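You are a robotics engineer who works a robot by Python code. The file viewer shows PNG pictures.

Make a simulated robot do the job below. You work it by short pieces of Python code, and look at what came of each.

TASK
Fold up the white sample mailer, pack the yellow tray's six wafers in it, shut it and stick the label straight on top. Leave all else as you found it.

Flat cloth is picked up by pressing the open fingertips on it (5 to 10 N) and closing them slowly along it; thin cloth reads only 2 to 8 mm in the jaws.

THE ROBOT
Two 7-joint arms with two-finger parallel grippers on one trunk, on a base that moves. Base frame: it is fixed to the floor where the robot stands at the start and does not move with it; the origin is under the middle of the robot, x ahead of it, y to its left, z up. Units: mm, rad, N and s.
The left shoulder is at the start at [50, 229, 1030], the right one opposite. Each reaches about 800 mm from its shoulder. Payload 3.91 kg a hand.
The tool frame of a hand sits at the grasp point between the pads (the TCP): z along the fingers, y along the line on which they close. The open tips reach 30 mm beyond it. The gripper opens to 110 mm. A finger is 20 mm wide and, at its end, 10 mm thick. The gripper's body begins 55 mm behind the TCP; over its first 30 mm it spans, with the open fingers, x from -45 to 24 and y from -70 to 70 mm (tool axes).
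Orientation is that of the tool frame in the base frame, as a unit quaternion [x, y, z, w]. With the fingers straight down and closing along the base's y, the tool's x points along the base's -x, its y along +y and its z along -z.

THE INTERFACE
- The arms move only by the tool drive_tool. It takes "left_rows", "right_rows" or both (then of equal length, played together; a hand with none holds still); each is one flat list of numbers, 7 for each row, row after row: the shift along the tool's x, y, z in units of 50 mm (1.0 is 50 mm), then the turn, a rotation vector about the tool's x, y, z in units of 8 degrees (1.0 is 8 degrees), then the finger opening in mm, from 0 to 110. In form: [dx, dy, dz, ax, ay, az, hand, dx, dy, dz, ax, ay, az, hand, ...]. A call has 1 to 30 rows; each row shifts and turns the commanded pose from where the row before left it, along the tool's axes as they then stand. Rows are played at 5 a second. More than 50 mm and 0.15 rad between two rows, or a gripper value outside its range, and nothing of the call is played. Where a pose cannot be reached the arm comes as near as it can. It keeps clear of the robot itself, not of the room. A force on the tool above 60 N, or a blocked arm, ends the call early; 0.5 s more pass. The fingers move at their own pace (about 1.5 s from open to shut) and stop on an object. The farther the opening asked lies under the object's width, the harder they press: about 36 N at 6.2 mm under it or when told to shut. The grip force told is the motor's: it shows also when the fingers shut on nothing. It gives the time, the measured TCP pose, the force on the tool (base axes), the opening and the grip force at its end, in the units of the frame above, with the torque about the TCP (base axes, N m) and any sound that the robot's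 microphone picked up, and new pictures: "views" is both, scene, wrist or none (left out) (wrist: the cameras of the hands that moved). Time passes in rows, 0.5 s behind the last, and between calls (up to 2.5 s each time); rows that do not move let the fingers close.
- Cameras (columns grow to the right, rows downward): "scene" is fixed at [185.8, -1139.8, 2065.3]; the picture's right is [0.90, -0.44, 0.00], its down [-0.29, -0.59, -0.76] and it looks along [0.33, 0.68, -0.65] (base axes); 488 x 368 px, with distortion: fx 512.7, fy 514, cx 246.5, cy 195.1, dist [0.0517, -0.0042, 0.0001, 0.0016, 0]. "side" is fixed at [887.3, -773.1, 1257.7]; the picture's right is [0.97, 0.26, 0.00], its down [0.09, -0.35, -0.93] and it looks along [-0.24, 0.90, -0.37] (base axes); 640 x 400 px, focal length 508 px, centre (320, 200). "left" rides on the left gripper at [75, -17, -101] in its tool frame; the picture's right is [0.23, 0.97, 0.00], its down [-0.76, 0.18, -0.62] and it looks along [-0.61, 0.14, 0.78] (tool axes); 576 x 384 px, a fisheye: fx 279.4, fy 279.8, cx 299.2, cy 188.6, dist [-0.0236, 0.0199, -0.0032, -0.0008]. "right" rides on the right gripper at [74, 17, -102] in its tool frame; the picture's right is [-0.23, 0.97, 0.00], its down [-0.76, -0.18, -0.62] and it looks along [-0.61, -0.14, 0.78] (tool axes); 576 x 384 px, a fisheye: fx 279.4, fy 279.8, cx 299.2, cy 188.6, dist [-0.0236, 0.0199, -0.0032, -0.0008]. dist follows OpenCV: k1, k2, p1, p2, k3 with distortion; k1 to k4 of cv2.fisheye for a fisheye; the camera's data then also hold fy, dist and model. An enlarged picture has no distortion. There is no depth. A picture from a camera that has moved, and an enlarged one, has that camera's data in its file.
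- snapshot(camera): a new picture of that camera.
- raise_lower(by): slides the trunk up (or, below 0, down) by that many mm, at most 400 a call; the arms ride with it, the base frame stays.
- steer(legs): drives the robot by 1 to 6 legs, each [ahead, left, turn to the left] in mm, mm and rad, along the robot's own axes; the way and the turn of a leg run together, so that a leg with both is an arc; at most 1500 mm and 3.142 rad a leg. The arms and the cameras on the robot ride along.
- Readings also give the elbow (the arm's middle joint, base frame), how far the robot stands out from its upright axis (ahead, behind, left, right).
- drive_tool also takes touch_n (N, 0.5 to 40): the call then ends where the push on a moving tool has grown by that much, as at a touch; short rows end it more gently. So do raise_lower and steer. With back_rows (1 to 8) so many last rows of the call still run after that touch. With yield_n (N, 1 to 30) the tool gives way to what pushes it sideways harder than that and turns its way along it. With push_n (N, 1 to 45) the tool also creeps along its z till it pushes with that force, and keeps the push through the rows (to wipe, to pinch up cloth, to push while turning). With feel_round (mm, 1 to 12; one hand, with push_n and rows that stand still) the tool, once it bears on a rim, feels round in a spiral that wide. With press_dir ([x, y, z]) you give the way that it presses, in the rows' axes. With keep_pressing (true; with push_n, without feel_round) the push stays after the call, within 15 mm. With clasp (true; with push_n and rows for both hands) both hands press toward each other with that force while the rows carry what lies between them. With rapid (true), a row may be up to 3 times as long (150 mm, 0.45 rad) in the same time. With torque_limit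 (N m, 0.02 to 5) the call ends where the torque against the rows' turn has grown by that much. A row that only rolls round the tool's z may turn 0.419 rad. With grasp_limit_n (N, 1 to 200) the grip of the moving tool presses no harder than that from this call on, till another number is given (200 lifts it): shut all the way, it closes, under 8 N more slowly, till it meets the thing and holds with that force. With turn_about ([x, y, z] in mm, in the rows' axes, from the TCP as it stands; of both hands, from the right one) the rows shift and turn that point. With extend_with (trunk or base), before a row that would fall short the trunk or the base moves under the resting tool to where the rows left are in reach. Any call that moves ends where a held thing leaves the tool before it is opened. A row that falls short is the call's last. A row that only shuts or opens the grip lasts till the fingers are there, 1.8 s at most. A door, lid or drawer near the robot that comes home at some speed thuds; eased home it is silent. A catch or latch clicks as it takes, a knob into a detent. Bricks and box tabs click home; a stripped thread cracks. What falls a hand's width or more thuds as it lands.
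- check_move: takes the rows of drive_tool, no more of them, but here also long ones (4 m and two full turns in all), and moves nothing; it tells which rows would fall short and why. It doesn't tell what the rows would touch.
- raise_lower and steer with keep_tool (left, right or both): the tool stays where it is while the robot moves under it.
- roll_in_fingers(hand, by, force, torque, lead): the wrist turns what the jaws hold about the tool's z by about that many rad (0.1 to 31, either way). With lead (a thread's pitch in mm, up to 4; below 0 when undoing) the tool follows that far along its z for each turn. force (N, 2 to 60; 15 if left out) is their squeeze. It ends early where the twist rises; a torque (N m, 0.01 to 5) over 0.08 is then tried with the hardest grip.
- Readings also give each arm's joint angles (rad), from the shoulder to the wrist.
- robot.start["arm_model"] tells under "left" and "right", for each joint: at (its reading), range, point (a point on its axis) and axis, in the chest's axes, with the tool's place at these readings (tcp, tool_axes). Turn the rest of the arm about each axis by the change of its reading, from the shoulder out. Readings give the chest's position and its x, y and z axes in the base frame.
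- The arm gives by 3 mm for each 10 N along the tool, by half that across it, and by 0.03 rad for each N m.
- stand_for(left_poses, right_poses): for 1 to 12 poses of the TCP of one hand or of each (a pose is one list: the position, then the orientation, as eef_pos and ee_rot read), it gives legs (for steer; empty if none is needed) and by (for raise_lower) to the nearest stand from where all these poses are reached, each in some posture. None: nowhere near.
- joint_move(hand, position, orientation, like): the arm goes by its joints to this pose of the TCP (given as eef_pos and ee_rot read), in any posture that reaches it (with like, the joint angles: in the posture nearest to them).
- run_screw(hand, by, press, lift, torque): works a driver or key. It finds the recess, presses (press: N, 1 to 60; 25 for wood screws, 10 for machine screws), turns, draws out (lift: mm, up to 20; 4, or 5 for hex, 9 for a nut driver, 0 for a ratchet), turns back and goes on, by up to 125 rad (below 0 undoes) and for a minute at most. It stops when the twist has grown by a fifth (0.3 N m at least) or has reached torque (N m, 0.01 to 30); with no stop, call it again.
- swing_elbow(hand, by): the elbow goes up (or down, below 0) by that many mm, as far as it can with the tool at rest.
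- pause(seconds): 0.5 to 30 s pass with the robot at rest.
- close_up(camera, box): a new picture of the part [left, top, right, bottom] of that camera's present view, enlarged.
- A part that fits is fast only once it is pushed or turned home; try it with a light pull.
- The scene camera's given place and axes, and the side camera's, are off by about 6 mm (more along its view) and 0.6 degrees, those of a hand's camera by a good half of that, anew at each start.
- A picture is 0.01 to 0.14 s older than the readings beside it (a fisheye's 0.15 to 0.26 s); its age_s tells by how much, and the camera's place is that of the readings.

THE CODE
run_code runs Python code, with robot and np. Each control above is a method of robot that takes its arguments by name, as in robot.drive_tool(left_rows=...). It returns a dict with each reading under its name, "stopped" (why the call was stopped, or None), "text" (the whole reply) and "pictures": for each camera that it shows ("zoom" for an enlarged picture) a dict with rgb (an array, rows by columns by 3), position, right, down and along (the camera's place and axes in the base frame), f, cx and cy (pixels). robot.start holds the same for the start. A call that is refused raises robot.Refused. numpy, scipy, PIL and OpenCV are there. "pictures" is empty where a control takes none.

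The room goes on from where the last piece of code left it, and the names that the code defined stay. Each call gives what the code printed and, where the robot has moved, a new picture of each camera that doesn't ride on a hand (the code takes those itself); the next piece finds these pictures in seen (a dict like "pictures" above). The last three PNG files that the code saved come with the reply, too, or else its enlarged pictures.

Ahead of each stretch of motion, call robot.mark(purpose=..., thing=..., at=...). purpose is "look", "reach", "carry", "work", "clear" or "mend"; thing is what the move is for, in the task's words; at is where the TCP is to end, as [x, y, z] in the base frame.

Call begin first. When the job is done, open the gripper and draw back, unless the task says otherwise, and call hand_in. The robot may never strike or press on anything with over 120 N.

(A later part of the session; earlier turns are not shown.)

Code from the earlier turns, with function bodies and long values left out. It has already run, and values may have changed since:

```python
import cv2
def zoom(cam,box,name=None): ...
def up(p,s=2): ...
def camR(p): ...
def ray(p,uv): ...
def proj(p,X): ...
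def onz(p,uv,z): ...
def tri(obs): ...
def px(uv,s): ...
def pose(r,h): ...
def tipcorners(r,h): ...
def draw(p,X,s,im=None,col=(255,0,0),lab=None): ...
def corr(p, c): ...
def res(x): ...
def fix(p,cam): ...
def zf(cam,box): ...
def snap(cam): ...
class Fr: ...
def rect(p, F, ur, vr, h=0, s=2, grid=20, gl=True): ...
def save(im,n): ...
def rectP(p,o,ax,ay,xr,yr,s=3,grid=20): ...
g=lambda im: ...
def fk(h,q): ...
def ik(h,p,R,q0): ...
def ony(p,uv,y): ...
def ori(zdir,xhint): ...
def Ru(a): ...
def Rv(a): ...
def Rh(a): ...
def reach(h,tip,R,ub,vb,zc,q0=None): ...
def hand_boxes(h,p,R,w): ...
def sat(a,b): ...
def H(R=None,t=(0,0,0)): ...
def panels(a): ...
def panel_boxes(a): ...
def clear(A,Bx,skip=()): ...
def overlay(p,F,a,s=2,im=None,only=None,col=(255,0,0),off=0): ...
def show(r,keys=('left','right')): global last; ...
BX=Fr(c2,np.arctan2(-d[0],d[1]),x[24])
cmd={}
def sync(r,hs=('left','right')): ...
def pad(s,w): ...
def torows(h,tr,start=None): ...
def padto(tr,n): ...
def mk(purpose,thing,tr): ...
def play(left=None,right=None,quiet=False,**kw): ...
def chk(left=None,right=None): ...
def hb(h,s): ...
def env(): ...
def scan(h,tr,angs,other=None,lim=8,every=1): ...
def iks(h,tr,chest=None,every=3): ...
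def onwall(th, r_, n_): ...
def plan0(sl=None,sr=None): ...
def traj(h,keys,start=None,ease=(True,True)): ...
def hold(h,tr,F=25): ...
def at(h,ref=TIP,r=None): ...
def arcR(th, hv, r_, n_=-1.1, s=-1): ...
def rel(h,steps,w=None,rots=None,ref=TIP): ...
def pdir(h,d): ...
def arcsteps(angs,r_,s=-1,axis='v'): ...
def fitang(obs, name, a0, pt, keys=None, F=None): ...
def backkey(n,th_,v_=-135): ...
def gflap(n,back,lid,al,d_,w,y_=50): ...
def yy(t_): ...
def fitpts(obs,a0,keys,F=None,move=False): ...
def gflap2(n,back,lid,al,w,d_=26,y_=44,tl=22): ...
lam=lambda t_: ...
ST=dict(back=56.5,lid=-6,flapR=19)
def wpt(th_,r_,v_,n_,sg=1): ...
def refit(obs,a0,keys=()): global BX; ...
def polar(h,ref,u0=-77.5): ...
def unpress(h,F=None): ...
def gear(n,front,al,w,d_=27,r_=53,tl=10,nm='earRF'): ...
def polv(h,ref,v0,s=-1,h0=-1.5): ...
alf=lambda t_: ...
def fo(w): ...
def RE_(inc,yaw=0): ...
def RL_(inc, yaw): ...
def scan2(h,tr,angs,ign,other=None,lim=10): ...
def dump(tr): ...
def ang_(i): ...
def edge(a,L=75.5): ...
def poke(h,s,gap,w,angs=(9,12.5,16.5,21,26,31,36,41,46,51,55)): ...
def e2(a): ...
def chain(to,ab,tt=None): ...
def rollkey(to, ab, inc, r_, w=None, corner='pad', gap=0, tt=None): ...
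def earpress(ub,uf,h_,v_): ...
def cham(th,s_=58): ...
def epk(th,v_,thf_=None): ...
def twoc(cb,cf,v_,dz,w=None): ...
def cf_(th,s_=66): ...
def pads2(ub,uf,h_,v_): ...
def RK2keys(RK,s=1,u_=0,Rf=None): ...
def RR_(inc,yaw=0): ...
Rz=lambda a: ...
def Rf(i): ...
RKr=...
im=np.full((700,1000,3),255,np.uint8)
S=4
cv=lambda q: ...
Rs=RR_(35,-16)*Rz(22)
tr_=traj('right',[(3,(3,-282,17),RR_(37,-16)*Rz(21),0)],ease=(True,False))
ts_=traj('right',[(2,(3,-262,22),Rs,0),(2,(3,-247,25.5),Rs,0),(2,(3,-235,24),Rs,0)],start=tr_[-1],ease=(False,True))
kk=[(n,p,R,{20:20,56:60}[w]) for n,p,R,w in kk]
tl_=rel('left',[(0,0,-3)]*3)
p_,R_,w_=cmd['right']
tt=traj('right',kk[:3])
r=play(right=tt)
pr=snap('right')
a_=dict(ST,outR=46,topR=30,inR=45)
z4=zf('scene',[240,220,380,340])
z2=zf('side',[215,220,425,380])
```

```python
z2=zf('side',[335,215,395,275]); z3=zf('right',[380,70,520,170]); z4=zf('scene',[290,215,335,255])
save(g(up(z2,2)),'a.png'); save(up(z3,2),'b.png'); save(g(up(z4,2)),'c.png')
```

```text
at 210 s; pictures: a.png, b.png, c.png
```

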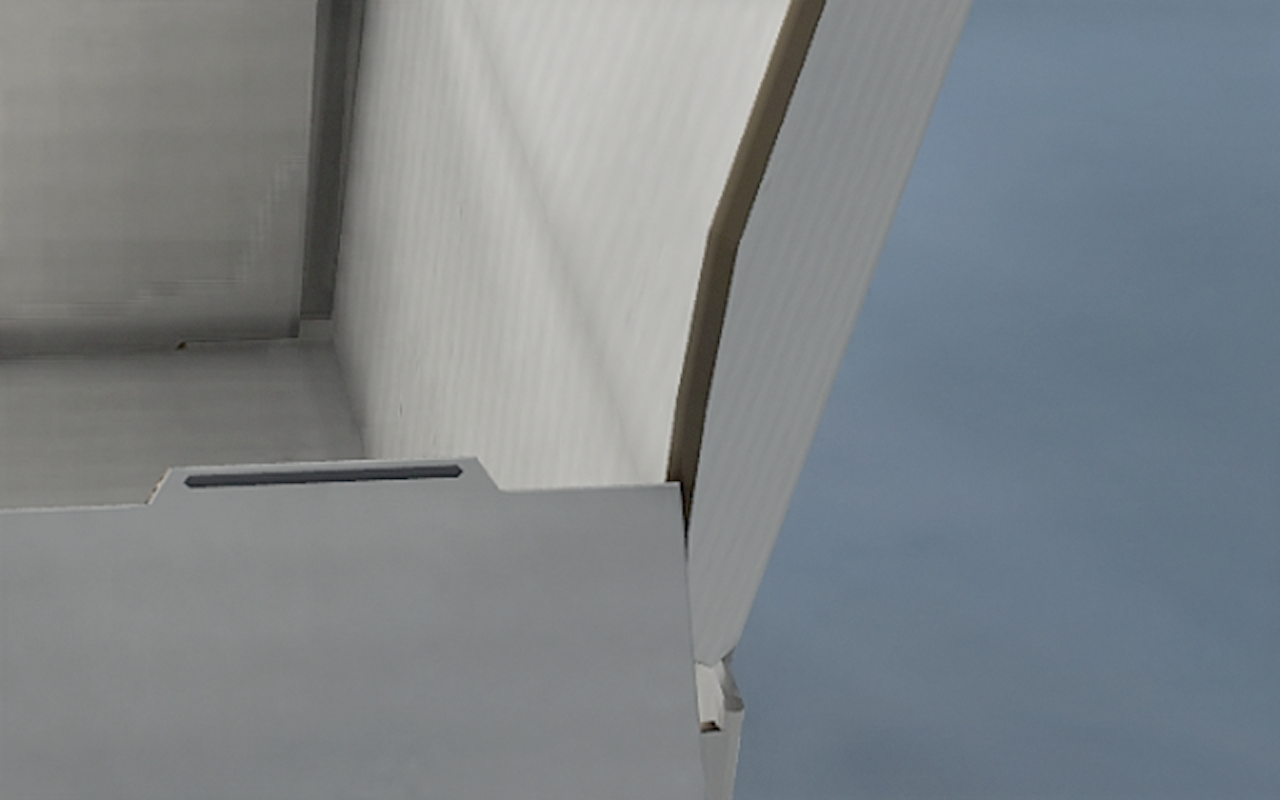

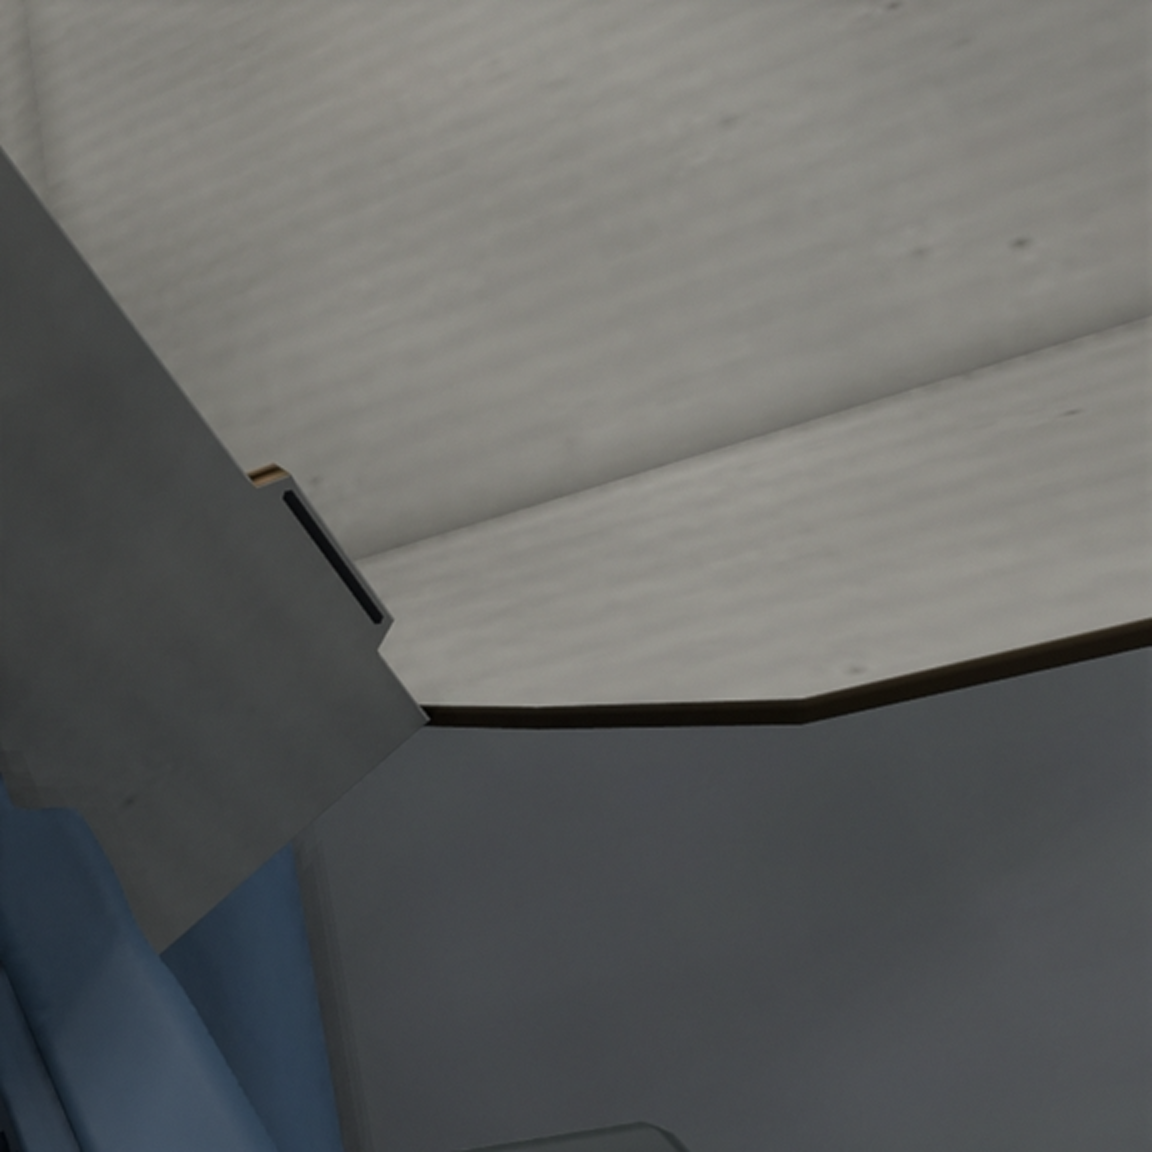

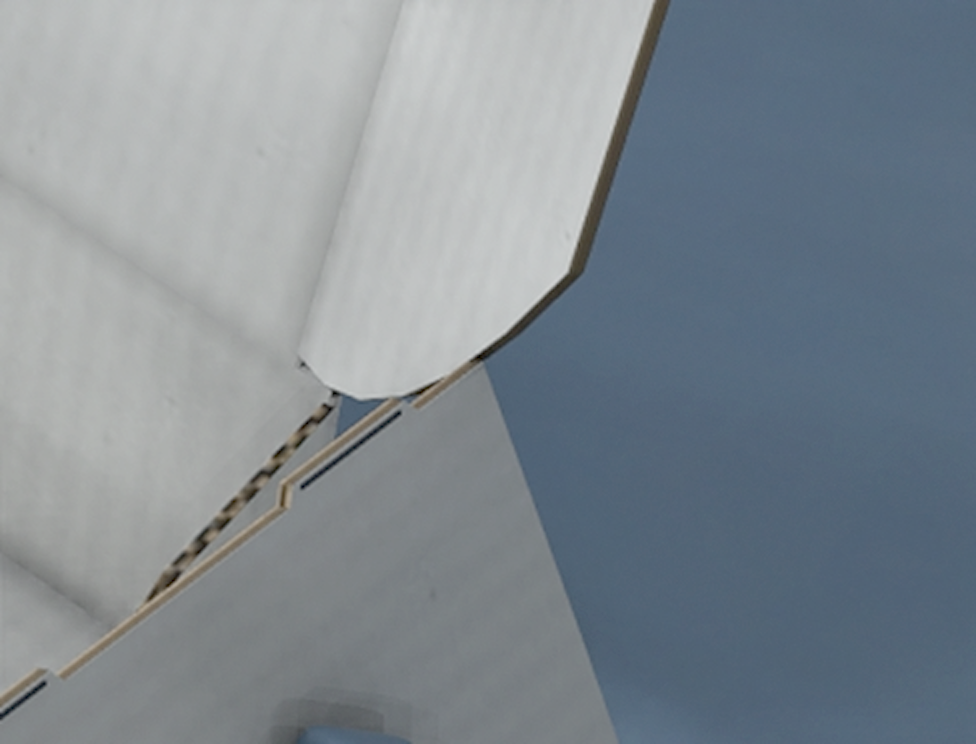

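```python
Rb=RR_(26,-14)*Rz(28)
t1=traj('right',[(3,(4,-232,56),RR_(23,-15)*Rz(30),56),(3,(10,-278,96),Rb,20),(3,(34,-236,150),Rb,0),(3,(48,-164,152),Rb,0),(2,(82,-160,152),Rb,0),(3,(118,-158,152),Rb,0),(1,(118,-158,152),Rb,0),(3,(66,-200,150),Rb,0)])
a_=dict(ST,outR=18,topR=18,inR=29,flapR=16,lid=-6)
scan2('right',t1,a_,('flapR',)); iks('right',t1,every=3); torows('right',t1); chk(right=t1)
```

```text
0 [(-17.0, 'f-', 'inR'), (-5.2, 'f-', 'topR'), (-2.2, 'F+', 'inR'), (0.8, 'F-', 'inR')]
1 [(-9.1, 'F+', 'inR'), (-4.3, 'f+', 'inR'), (0.2, 'f-', 'inR'), (9.4, 'f-', 'topR')]
2 [(-16.8, 'f+', 'inR'), (6.3, 'F+', 'inR')]
3 [(0.1, 'f+', 'inR')]
0 [1.39, 1.43, -1.89, 1.86, -0.28, 0.79, -2.89] 0.0 elbow [-285.5 -499.6  279.2]
3 [1.41, 1.49, -1.87, 1.74, -0.31, 0.96, -2.9] 0.0 elbow [-302.3 -502.6  283.7]
6 [1.52, 1.52, -1.79, 1.71, -0.42, 1.09, -2.72] 0.0 elbow [-310.4 -503.8  290.6]
9 [1.59, 1.43, -1.75, 1.82, -0.49, 0.95, -2.51] 0.0 elbow [-283.  -499.6  294.4]
12 [1.6, 1.3, -1.76, 1.83, -0.51, 0.83, -2.44] 0.0 elbow [-243.2 -488.7  295.8]
15 [1.58, 1.15, -1.74, 1.63, -0.47, 0.88, -2.47] 0.0 elbow [-201.4 -470.8  295.1]
18 [1.58, 1.18, -1.74, 1.64, -0.47, 0.89, -2.48] 0.0 elbow [-210.1 -475.1  294.8]
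20 [1.58, 1.34, -1.74, 1.74, -0.47, 0.94, -2.51] 0.0 elbow [-254.4 -492.4  294.2]
every row is in reach
at 210 s; pictures: scene, side
```

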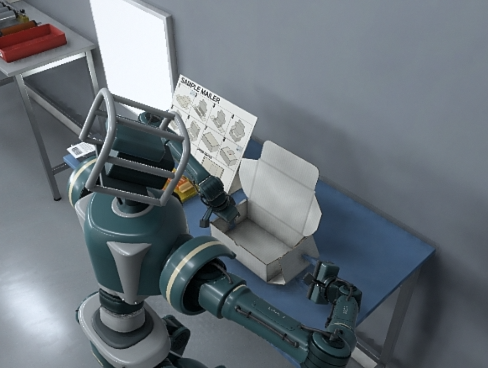

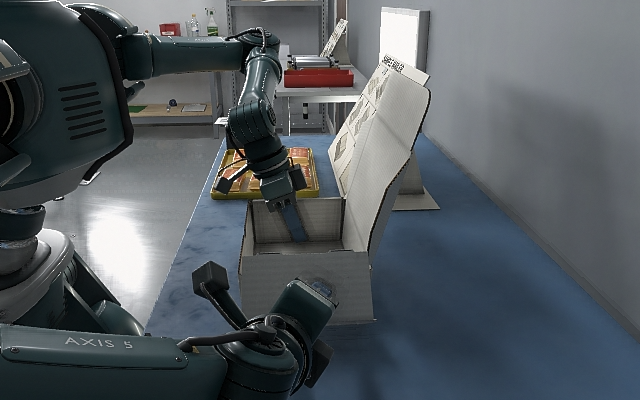

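```python
t0=traj('right',[(3,(4,-230,56),RR_(23,-15)*Rz(30),56),(2,(7,-268,68),Rb,40)])
mk('mend','right end flap, caught on the lid side flap',t0)
r=play(right=t0); print(BX.R.inv().apply(r['left_contact_force']))
pr=snap('right'); z4=zf('scene',[240,150,380,320]); z2=zf('side',[215,100,445,380])
save(overlay(z4,BX,a_,2),'c.png'); save(overlay(pr,BX,a_,2),'b.png'); save(overlay(z2,BX,a_,2),'a.png')
```

```text
t 212.0 stopped: None
right tip [   7.6 -270.    67.1] z [0.22, 0.87, -0.44] x [-0.81, 0.41, 0.42] F [-1.2 -0.4 -0.3] w 39.5 0.0 elb [-299.8 -504.1  283.6] q [1.4, 1.5, -1.82, 1.69, -0.36, 1.02, -2.88]
["right joints allow a turn about the tool's z of: [5.934, 0.0]"]
   right meas-cmd [ 0.6 -2.  -0.9] [ 0.   0.  -0.1] tq [0.0, 0.03, 0.0]
[ 0.3  5.1 23.7]
at 212 s; pictures: scene, side, c.png, b.png, a.png
```

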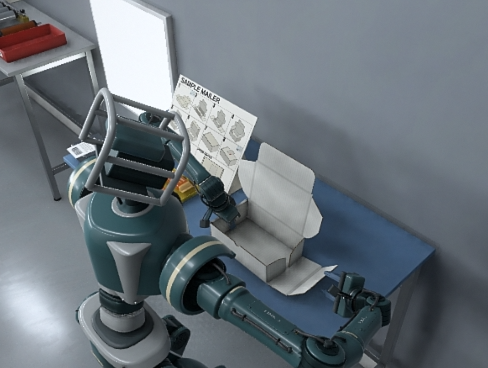

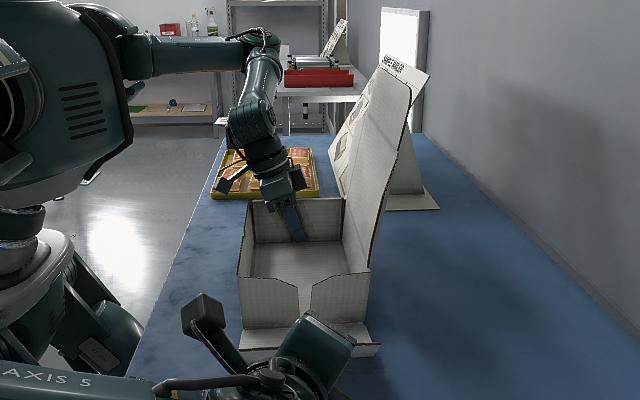

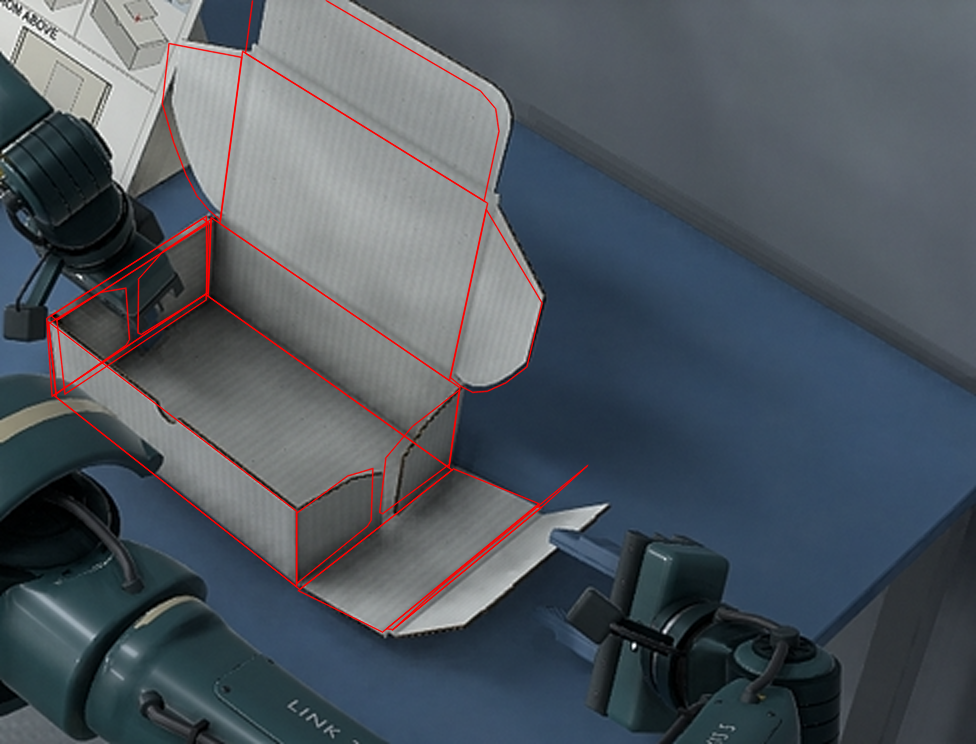

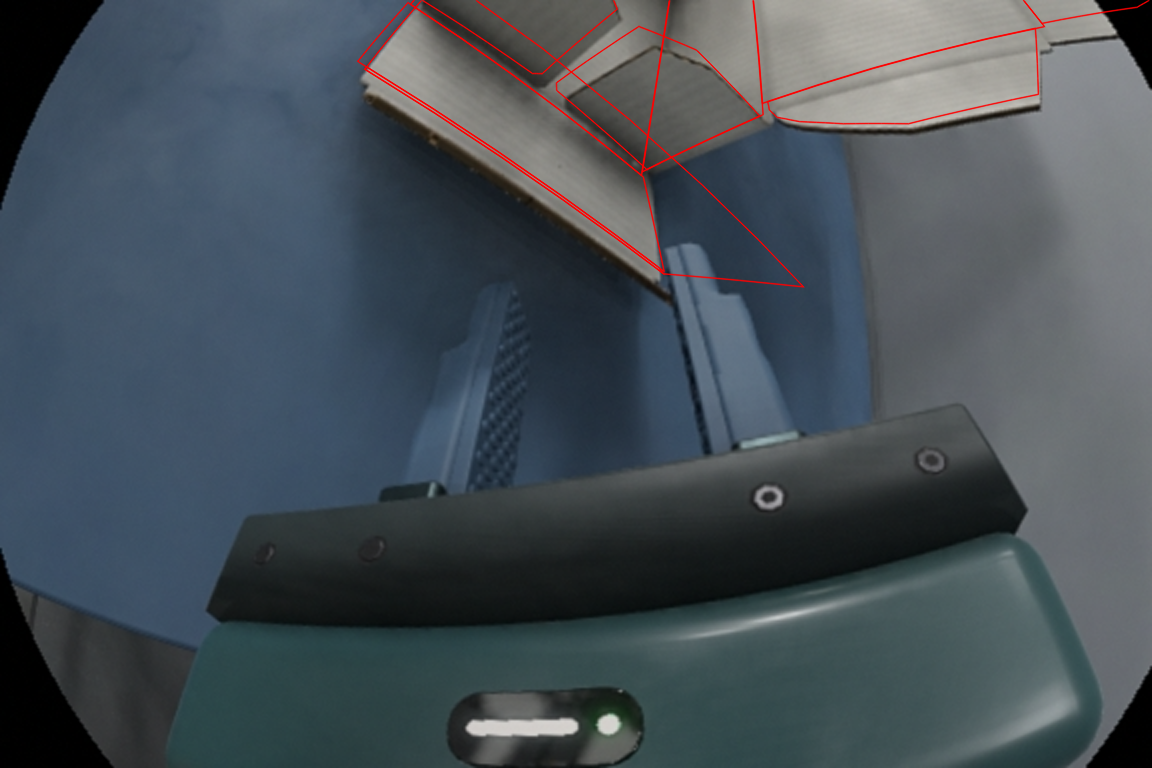

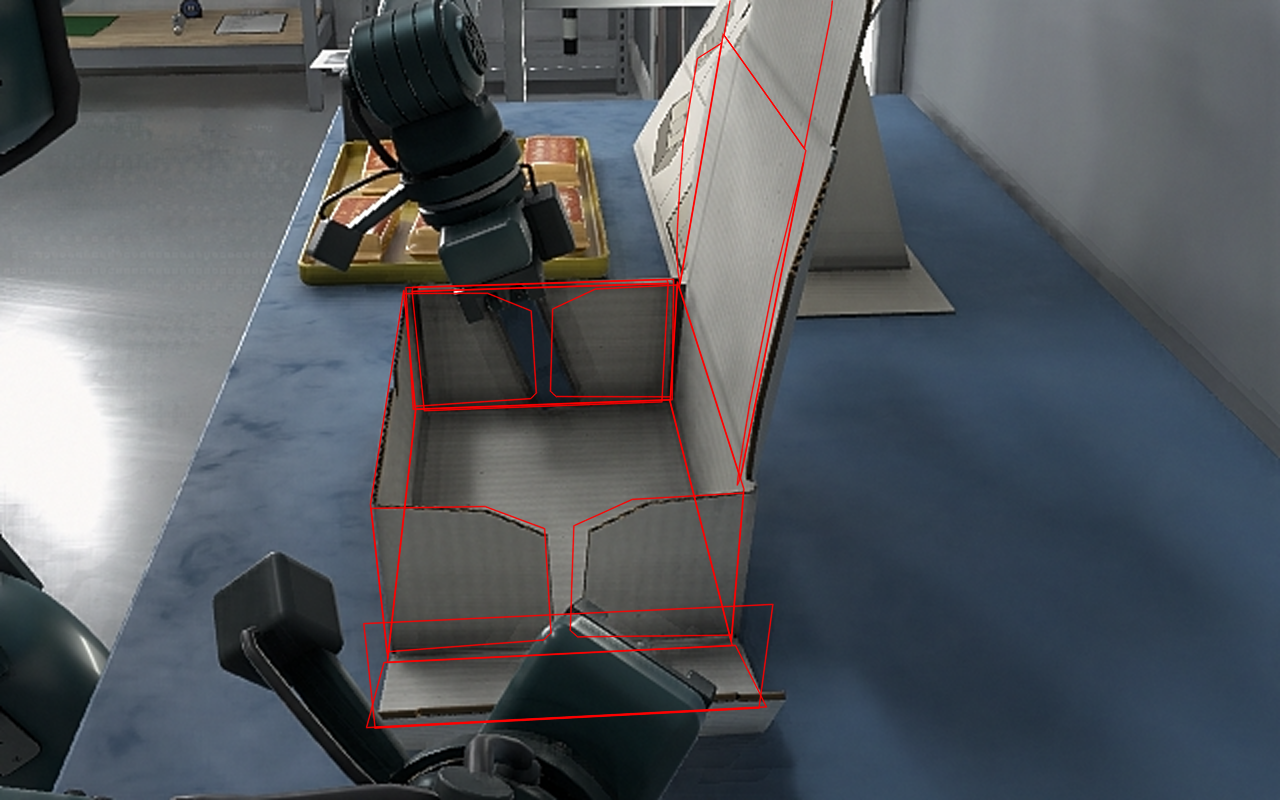

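```python
z6=zf('side',[335,130,415,280]); z7=zf('scene',[285,165,335,245]); z8=zf('right',[370,0,540,80])
save(overlay(z6,BX,dict(a_,back=85,lid=-8),2,only=('flapR','lid','back')),'a.png'); save(overlay(z7,BX,dict(a_,back=85,lid=-8),2,only=('flapR','lid','back')),'c.png'); save(overlay(z8,BX,dict(a_,back=85,lid=-8),2,only=('flapR','lid','back')),'b.png')
```

```text
at 212 s; pictures: a.png, c.png, b.png
```

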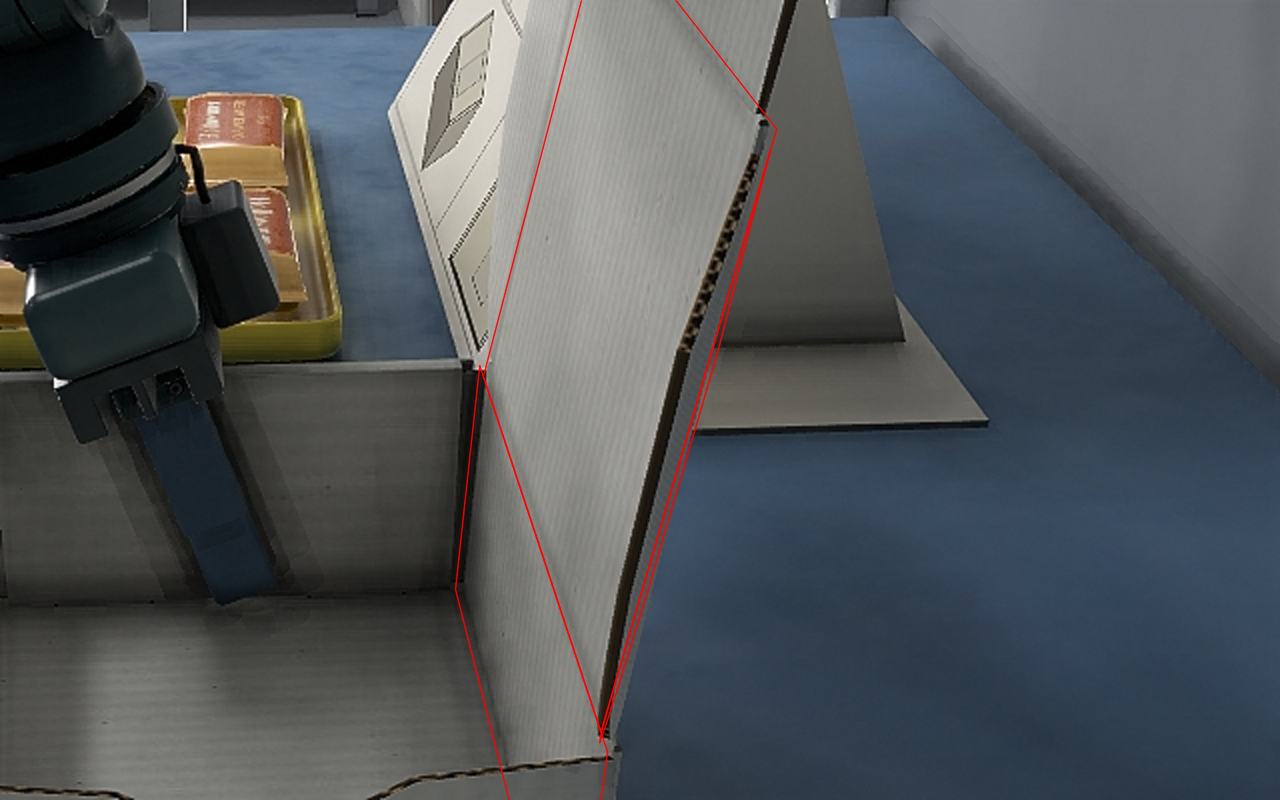

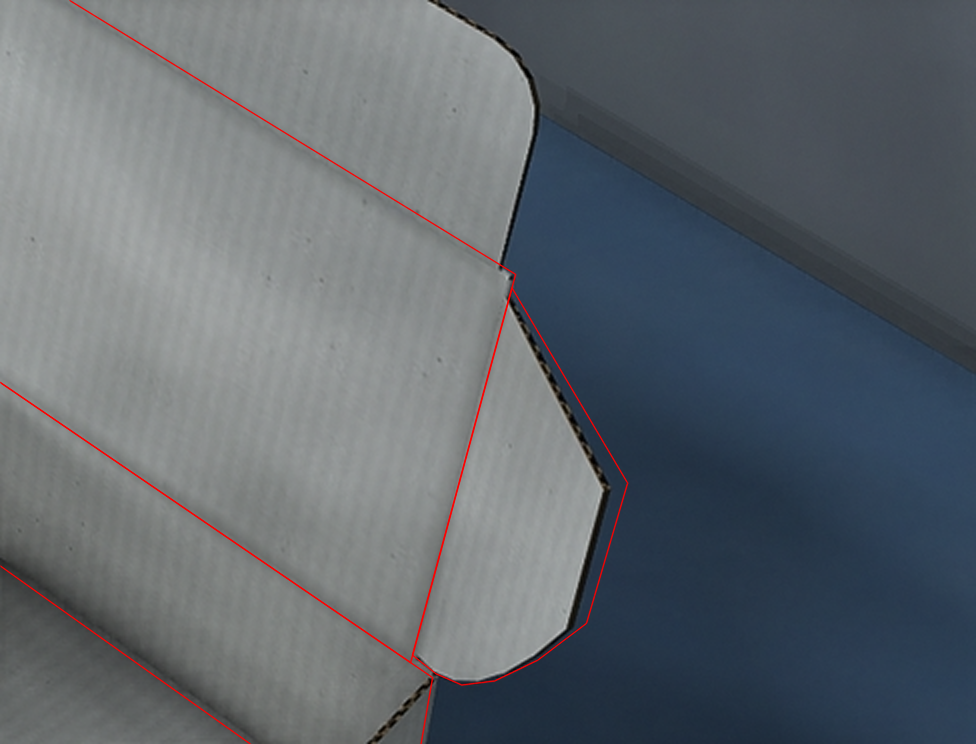

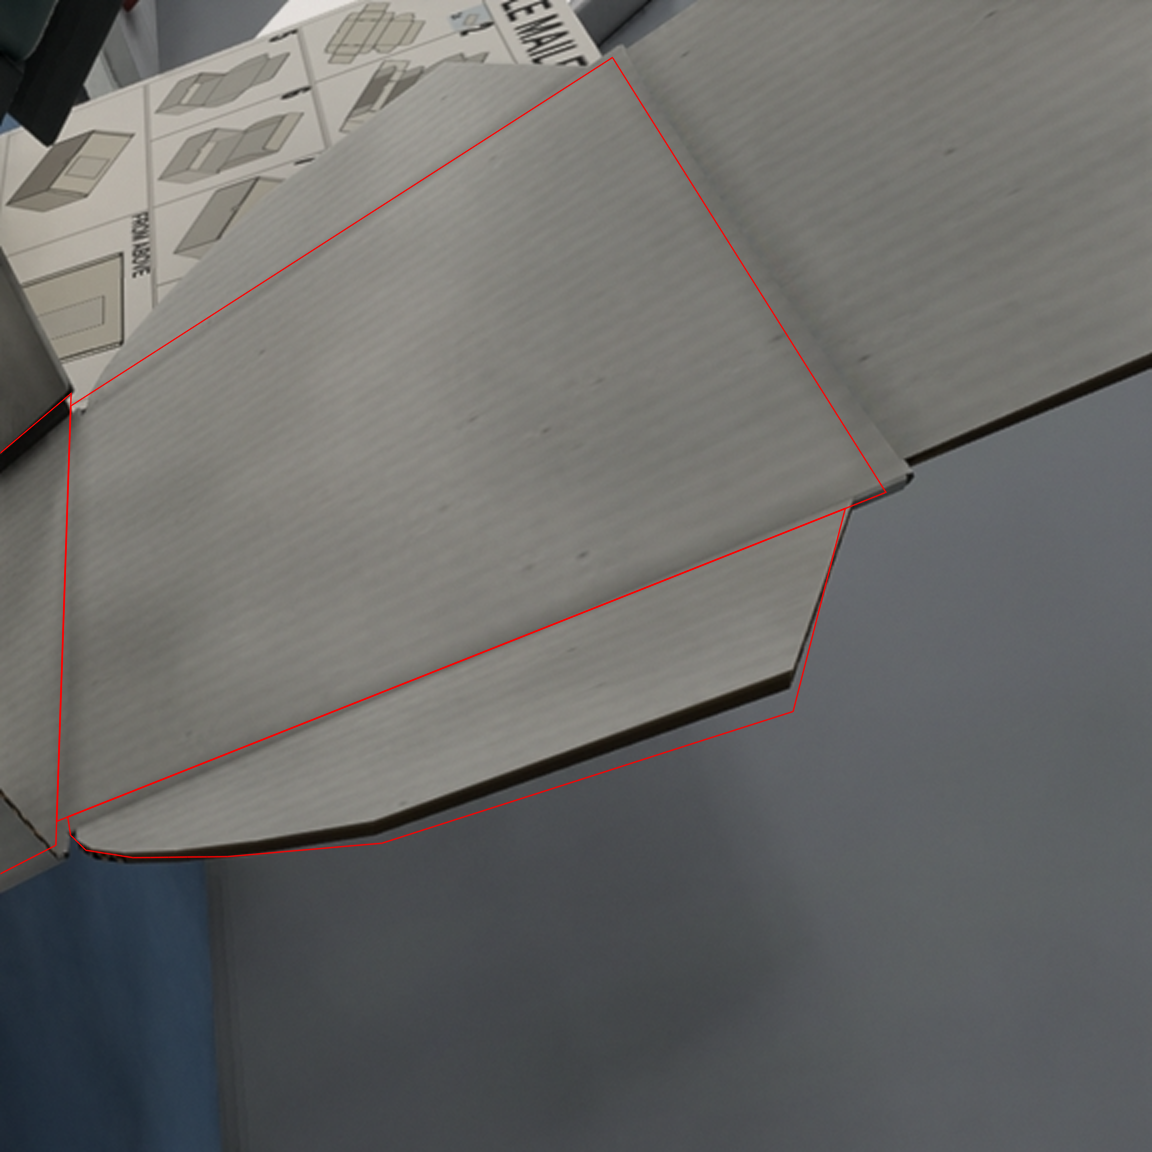

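```python
fy=np.sign(panels({})['flapR'][1][-1][1])
obs=[(z6,2,(684,350),'flapR',(72,121*fy,0)),(z7,2,(606,488),'flapR',(72,121*fy,0)),(z8,2,(792,678),'flapR',(72,121*fy,0)),(z8,2,(373,827),'flapR',(72,68*fy,0)),(z7,2,(570,628),'flapR',(72,68*fy,0)),
     (z6,2,(764,120),'lid',(154,-114,0)),(z8,2,(910,477),'lid',(154,-114,0)),(z6,2,(615,750),'back',(79,-123.5,0)),(z8,2,(64,855),'back',(79,-123.5,0)),(z7,2,(434,677),'back',(79,-123.5,0)),
     (z2,2,(373,505),'front',(79,123.5,0)),(z2,2,(406,290),'front',(79,-123.5,0)),(z4,2,(297,509),'front',(79,123.5,0)),(z4,2,(300,587),'base',(-79,-125,0)),
     (z4,2,(607,504),'inR',(75.5,72,0)),(z4,2,(466,624),'inR',(75.5,-72,0)),(z2,2,(785,696),'inR',(75.5,72,0)),(z2,2,(764,733),'outR',(79.5,79,0)),(z4,2,(383,633),'outR',(79.5,-79,0))]
a_=dict(ST,back=85,lid=-8,flapR=19,outR=10,topR=15,inR=20)
ST.update(a_); ST.update(refit(obs,a_,['back','lid','flapR','front','outR','inR']))
M=panels(ST)['flapR'][0]
for x_,y_ in[(13,5),(26,10),(40,22),(56,42),(72,68)]: print(np.round((M@[x_,y_*fy,1.5,1])[:3],1))
```

```text
{'back': 83.1, 'lid': -4.6, 'flapR': 19.8, 'front': 89.3, 'outR': 11.8, 'inR': 21.4, 'du': -0.3, 'dv': -0.3, 'dyaw': 0.1} [ 2.2 -0.8  3.4 -0.4  2.4 -1.6  2.1 -2.6  2.4 -1.   4.1 -3.4  3.4 -3.3  1.1  1.3 -2.6 -1.6  1.6 -1.3  0.1 -0.5 -0.3  0.   0.5  0.5 -1.8  1.1  0.5  0.9 -1.5
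  2.2 -2.4 -0.9  1.  -2.7  0.6  4.5]
BX in T [ 1.  -4.6  0.6] 1.06
[  82.2 -125.7   83. ]
[  78.9 -138.    88.8]
[  76.6 -151.1  101.5]
[  75.3 -166.2  122.1]
[  75.1 -181.2  148.7]
at 212 s; pictures: none, as the robot has not moved
```

```python
pl=snap('left'); uv=proj(pl,BX.w([-75,123.5,77]))[0]
z3=zf('left',[int(uv[0])-50,int(uv[1])-50,int(uv[0])+50,int(uv[1])+50]); z2=zf('side',[240,190,360,255])
save(up(z2,2),'a.png'); save(up(z3,2),'c.png'); print(at('left'))
```

```text
[  9.4 122.6   3.8]
at 212 s; pictures: a.png, c.png
```

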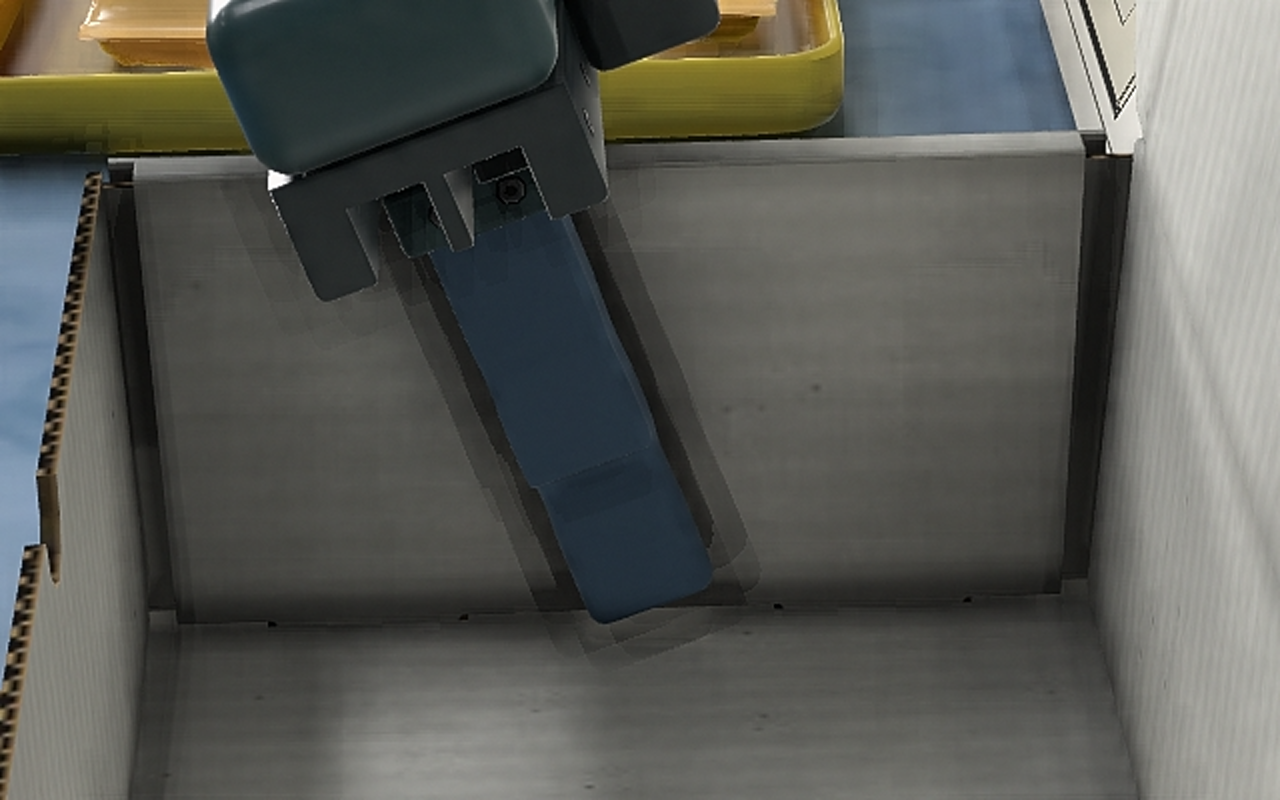

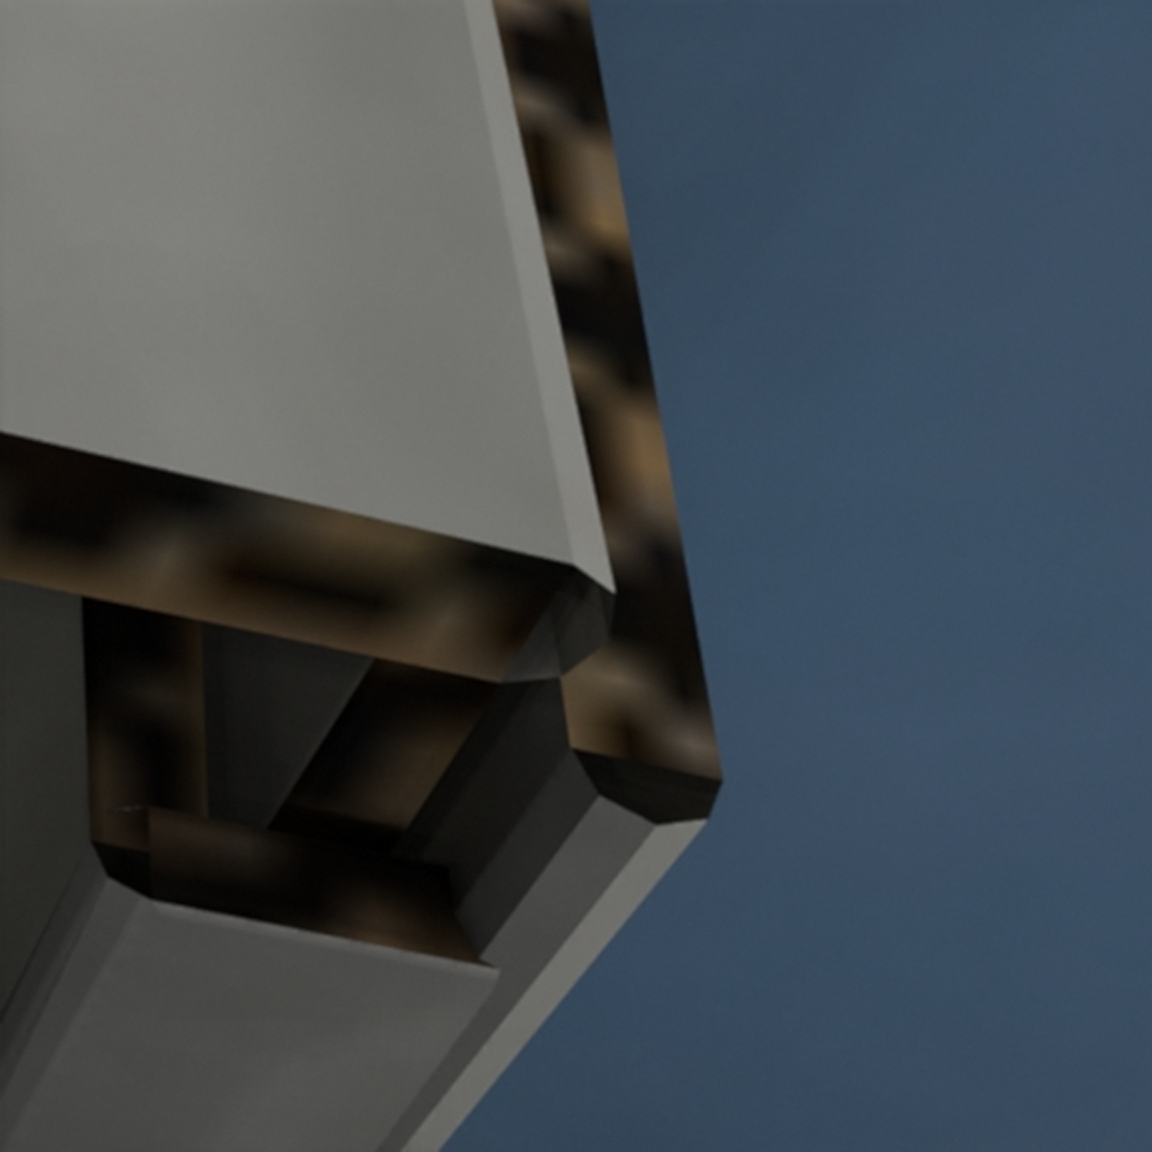

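```python
RKr=[(2,21,80,28,33,20,'back'),(2,33,103,23,33,56,'back'),(2,46,121,22,37,56,'back'),(2,58,139,29,46,56,'back'),(2,68,154,39,44,56,'pad')]
yw=iter([(-16,28),(-16,30),(-14,30),(-9,20),(-4,10)])
kk=RK2keys(RKr,s=-1,u_=3,Rf=Rf); kk=[(n,p,R,{20:20,56:60}[w]) for n,p,R,w in kk]
Rs=RR_(29,-16)*Rz(27)
tt=traj('right',[(2,(5,-285,50),Rs,14),(2,(3,-270,33),Rs,0),(2,(3,-245,30),Rs,0)]+kk[:3])
scan('right',tt[:6],ST)
mk('work','roll the right end of the mailer up',tt)
r=play(right=tt); print(BX.R.inv().apply(r['left_contact_force']))
pr=snap('right'); a_=dict(ST,outR=46,topR=30,inR=45); z4=zf('scene',[240,210,360,320]); z2=zf('side',[215,210,425,360])
save(overlay(z4,BX,a_,2,only=('inR','topR','outR')),'c.png'); save(overlay(pr,BX,a_,2,only=('inR','topR','outR')),'b.png'); save(overlay(z2,BX,a_,2,only=('inR','topR','outR')),'a.png')
```

```text
21 80 28 [223.2  44.4] 20 {'rho': 107.9, 'gap': 0.2, 'wq': 19.8}
33 103 23 [206.6  44. ] 56 {'rho': 87.1, 'gap': 31.6, 'wq': 23.9}
46 121 22 [181.2  58.7] 56 {'rho': 69.9, 'gap': 21.6, 'wq': 32.3}
58 139 29 [154.6  70.4] 56 {'rho': 62.3, 'gap': 8.8, 'wq': 46.0}
68 154 39 [134.8  77.6] 56 {'rho': 62.9, 'gap': 1.1, 'wq': 54.8}
0 [(6.0, 'f+', 'inR')]
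5 [(2.8, 'f+', 'inR'), (7.0, 'F+', 'inR')]
t 214.9 stopped: None
right tip [   3.6 -183.3   57. ] z [0.23, 0.9, -0.37] x [-0.8, 0.39, 0.46] F [ 1.  -1.2  1.5] w 60.3 0.6 elb [-279.1 -499.8  277.7] q [1.4, 1.42, -1.9, 1.88, -0.26, 0.76, -2.91]
["right joints allow a turn about the tool's z of: [6.109, -0.175]"]
   right meas-cmd [ 0.5 -2.1 -1.9] [ 0.3 -0.2 -0.1] tq [0.05, 0.0, -0.07]
[-0.4  5.9 23.9]
at 215 s; pictures: scene, side, c.png, b.png, a.png
```

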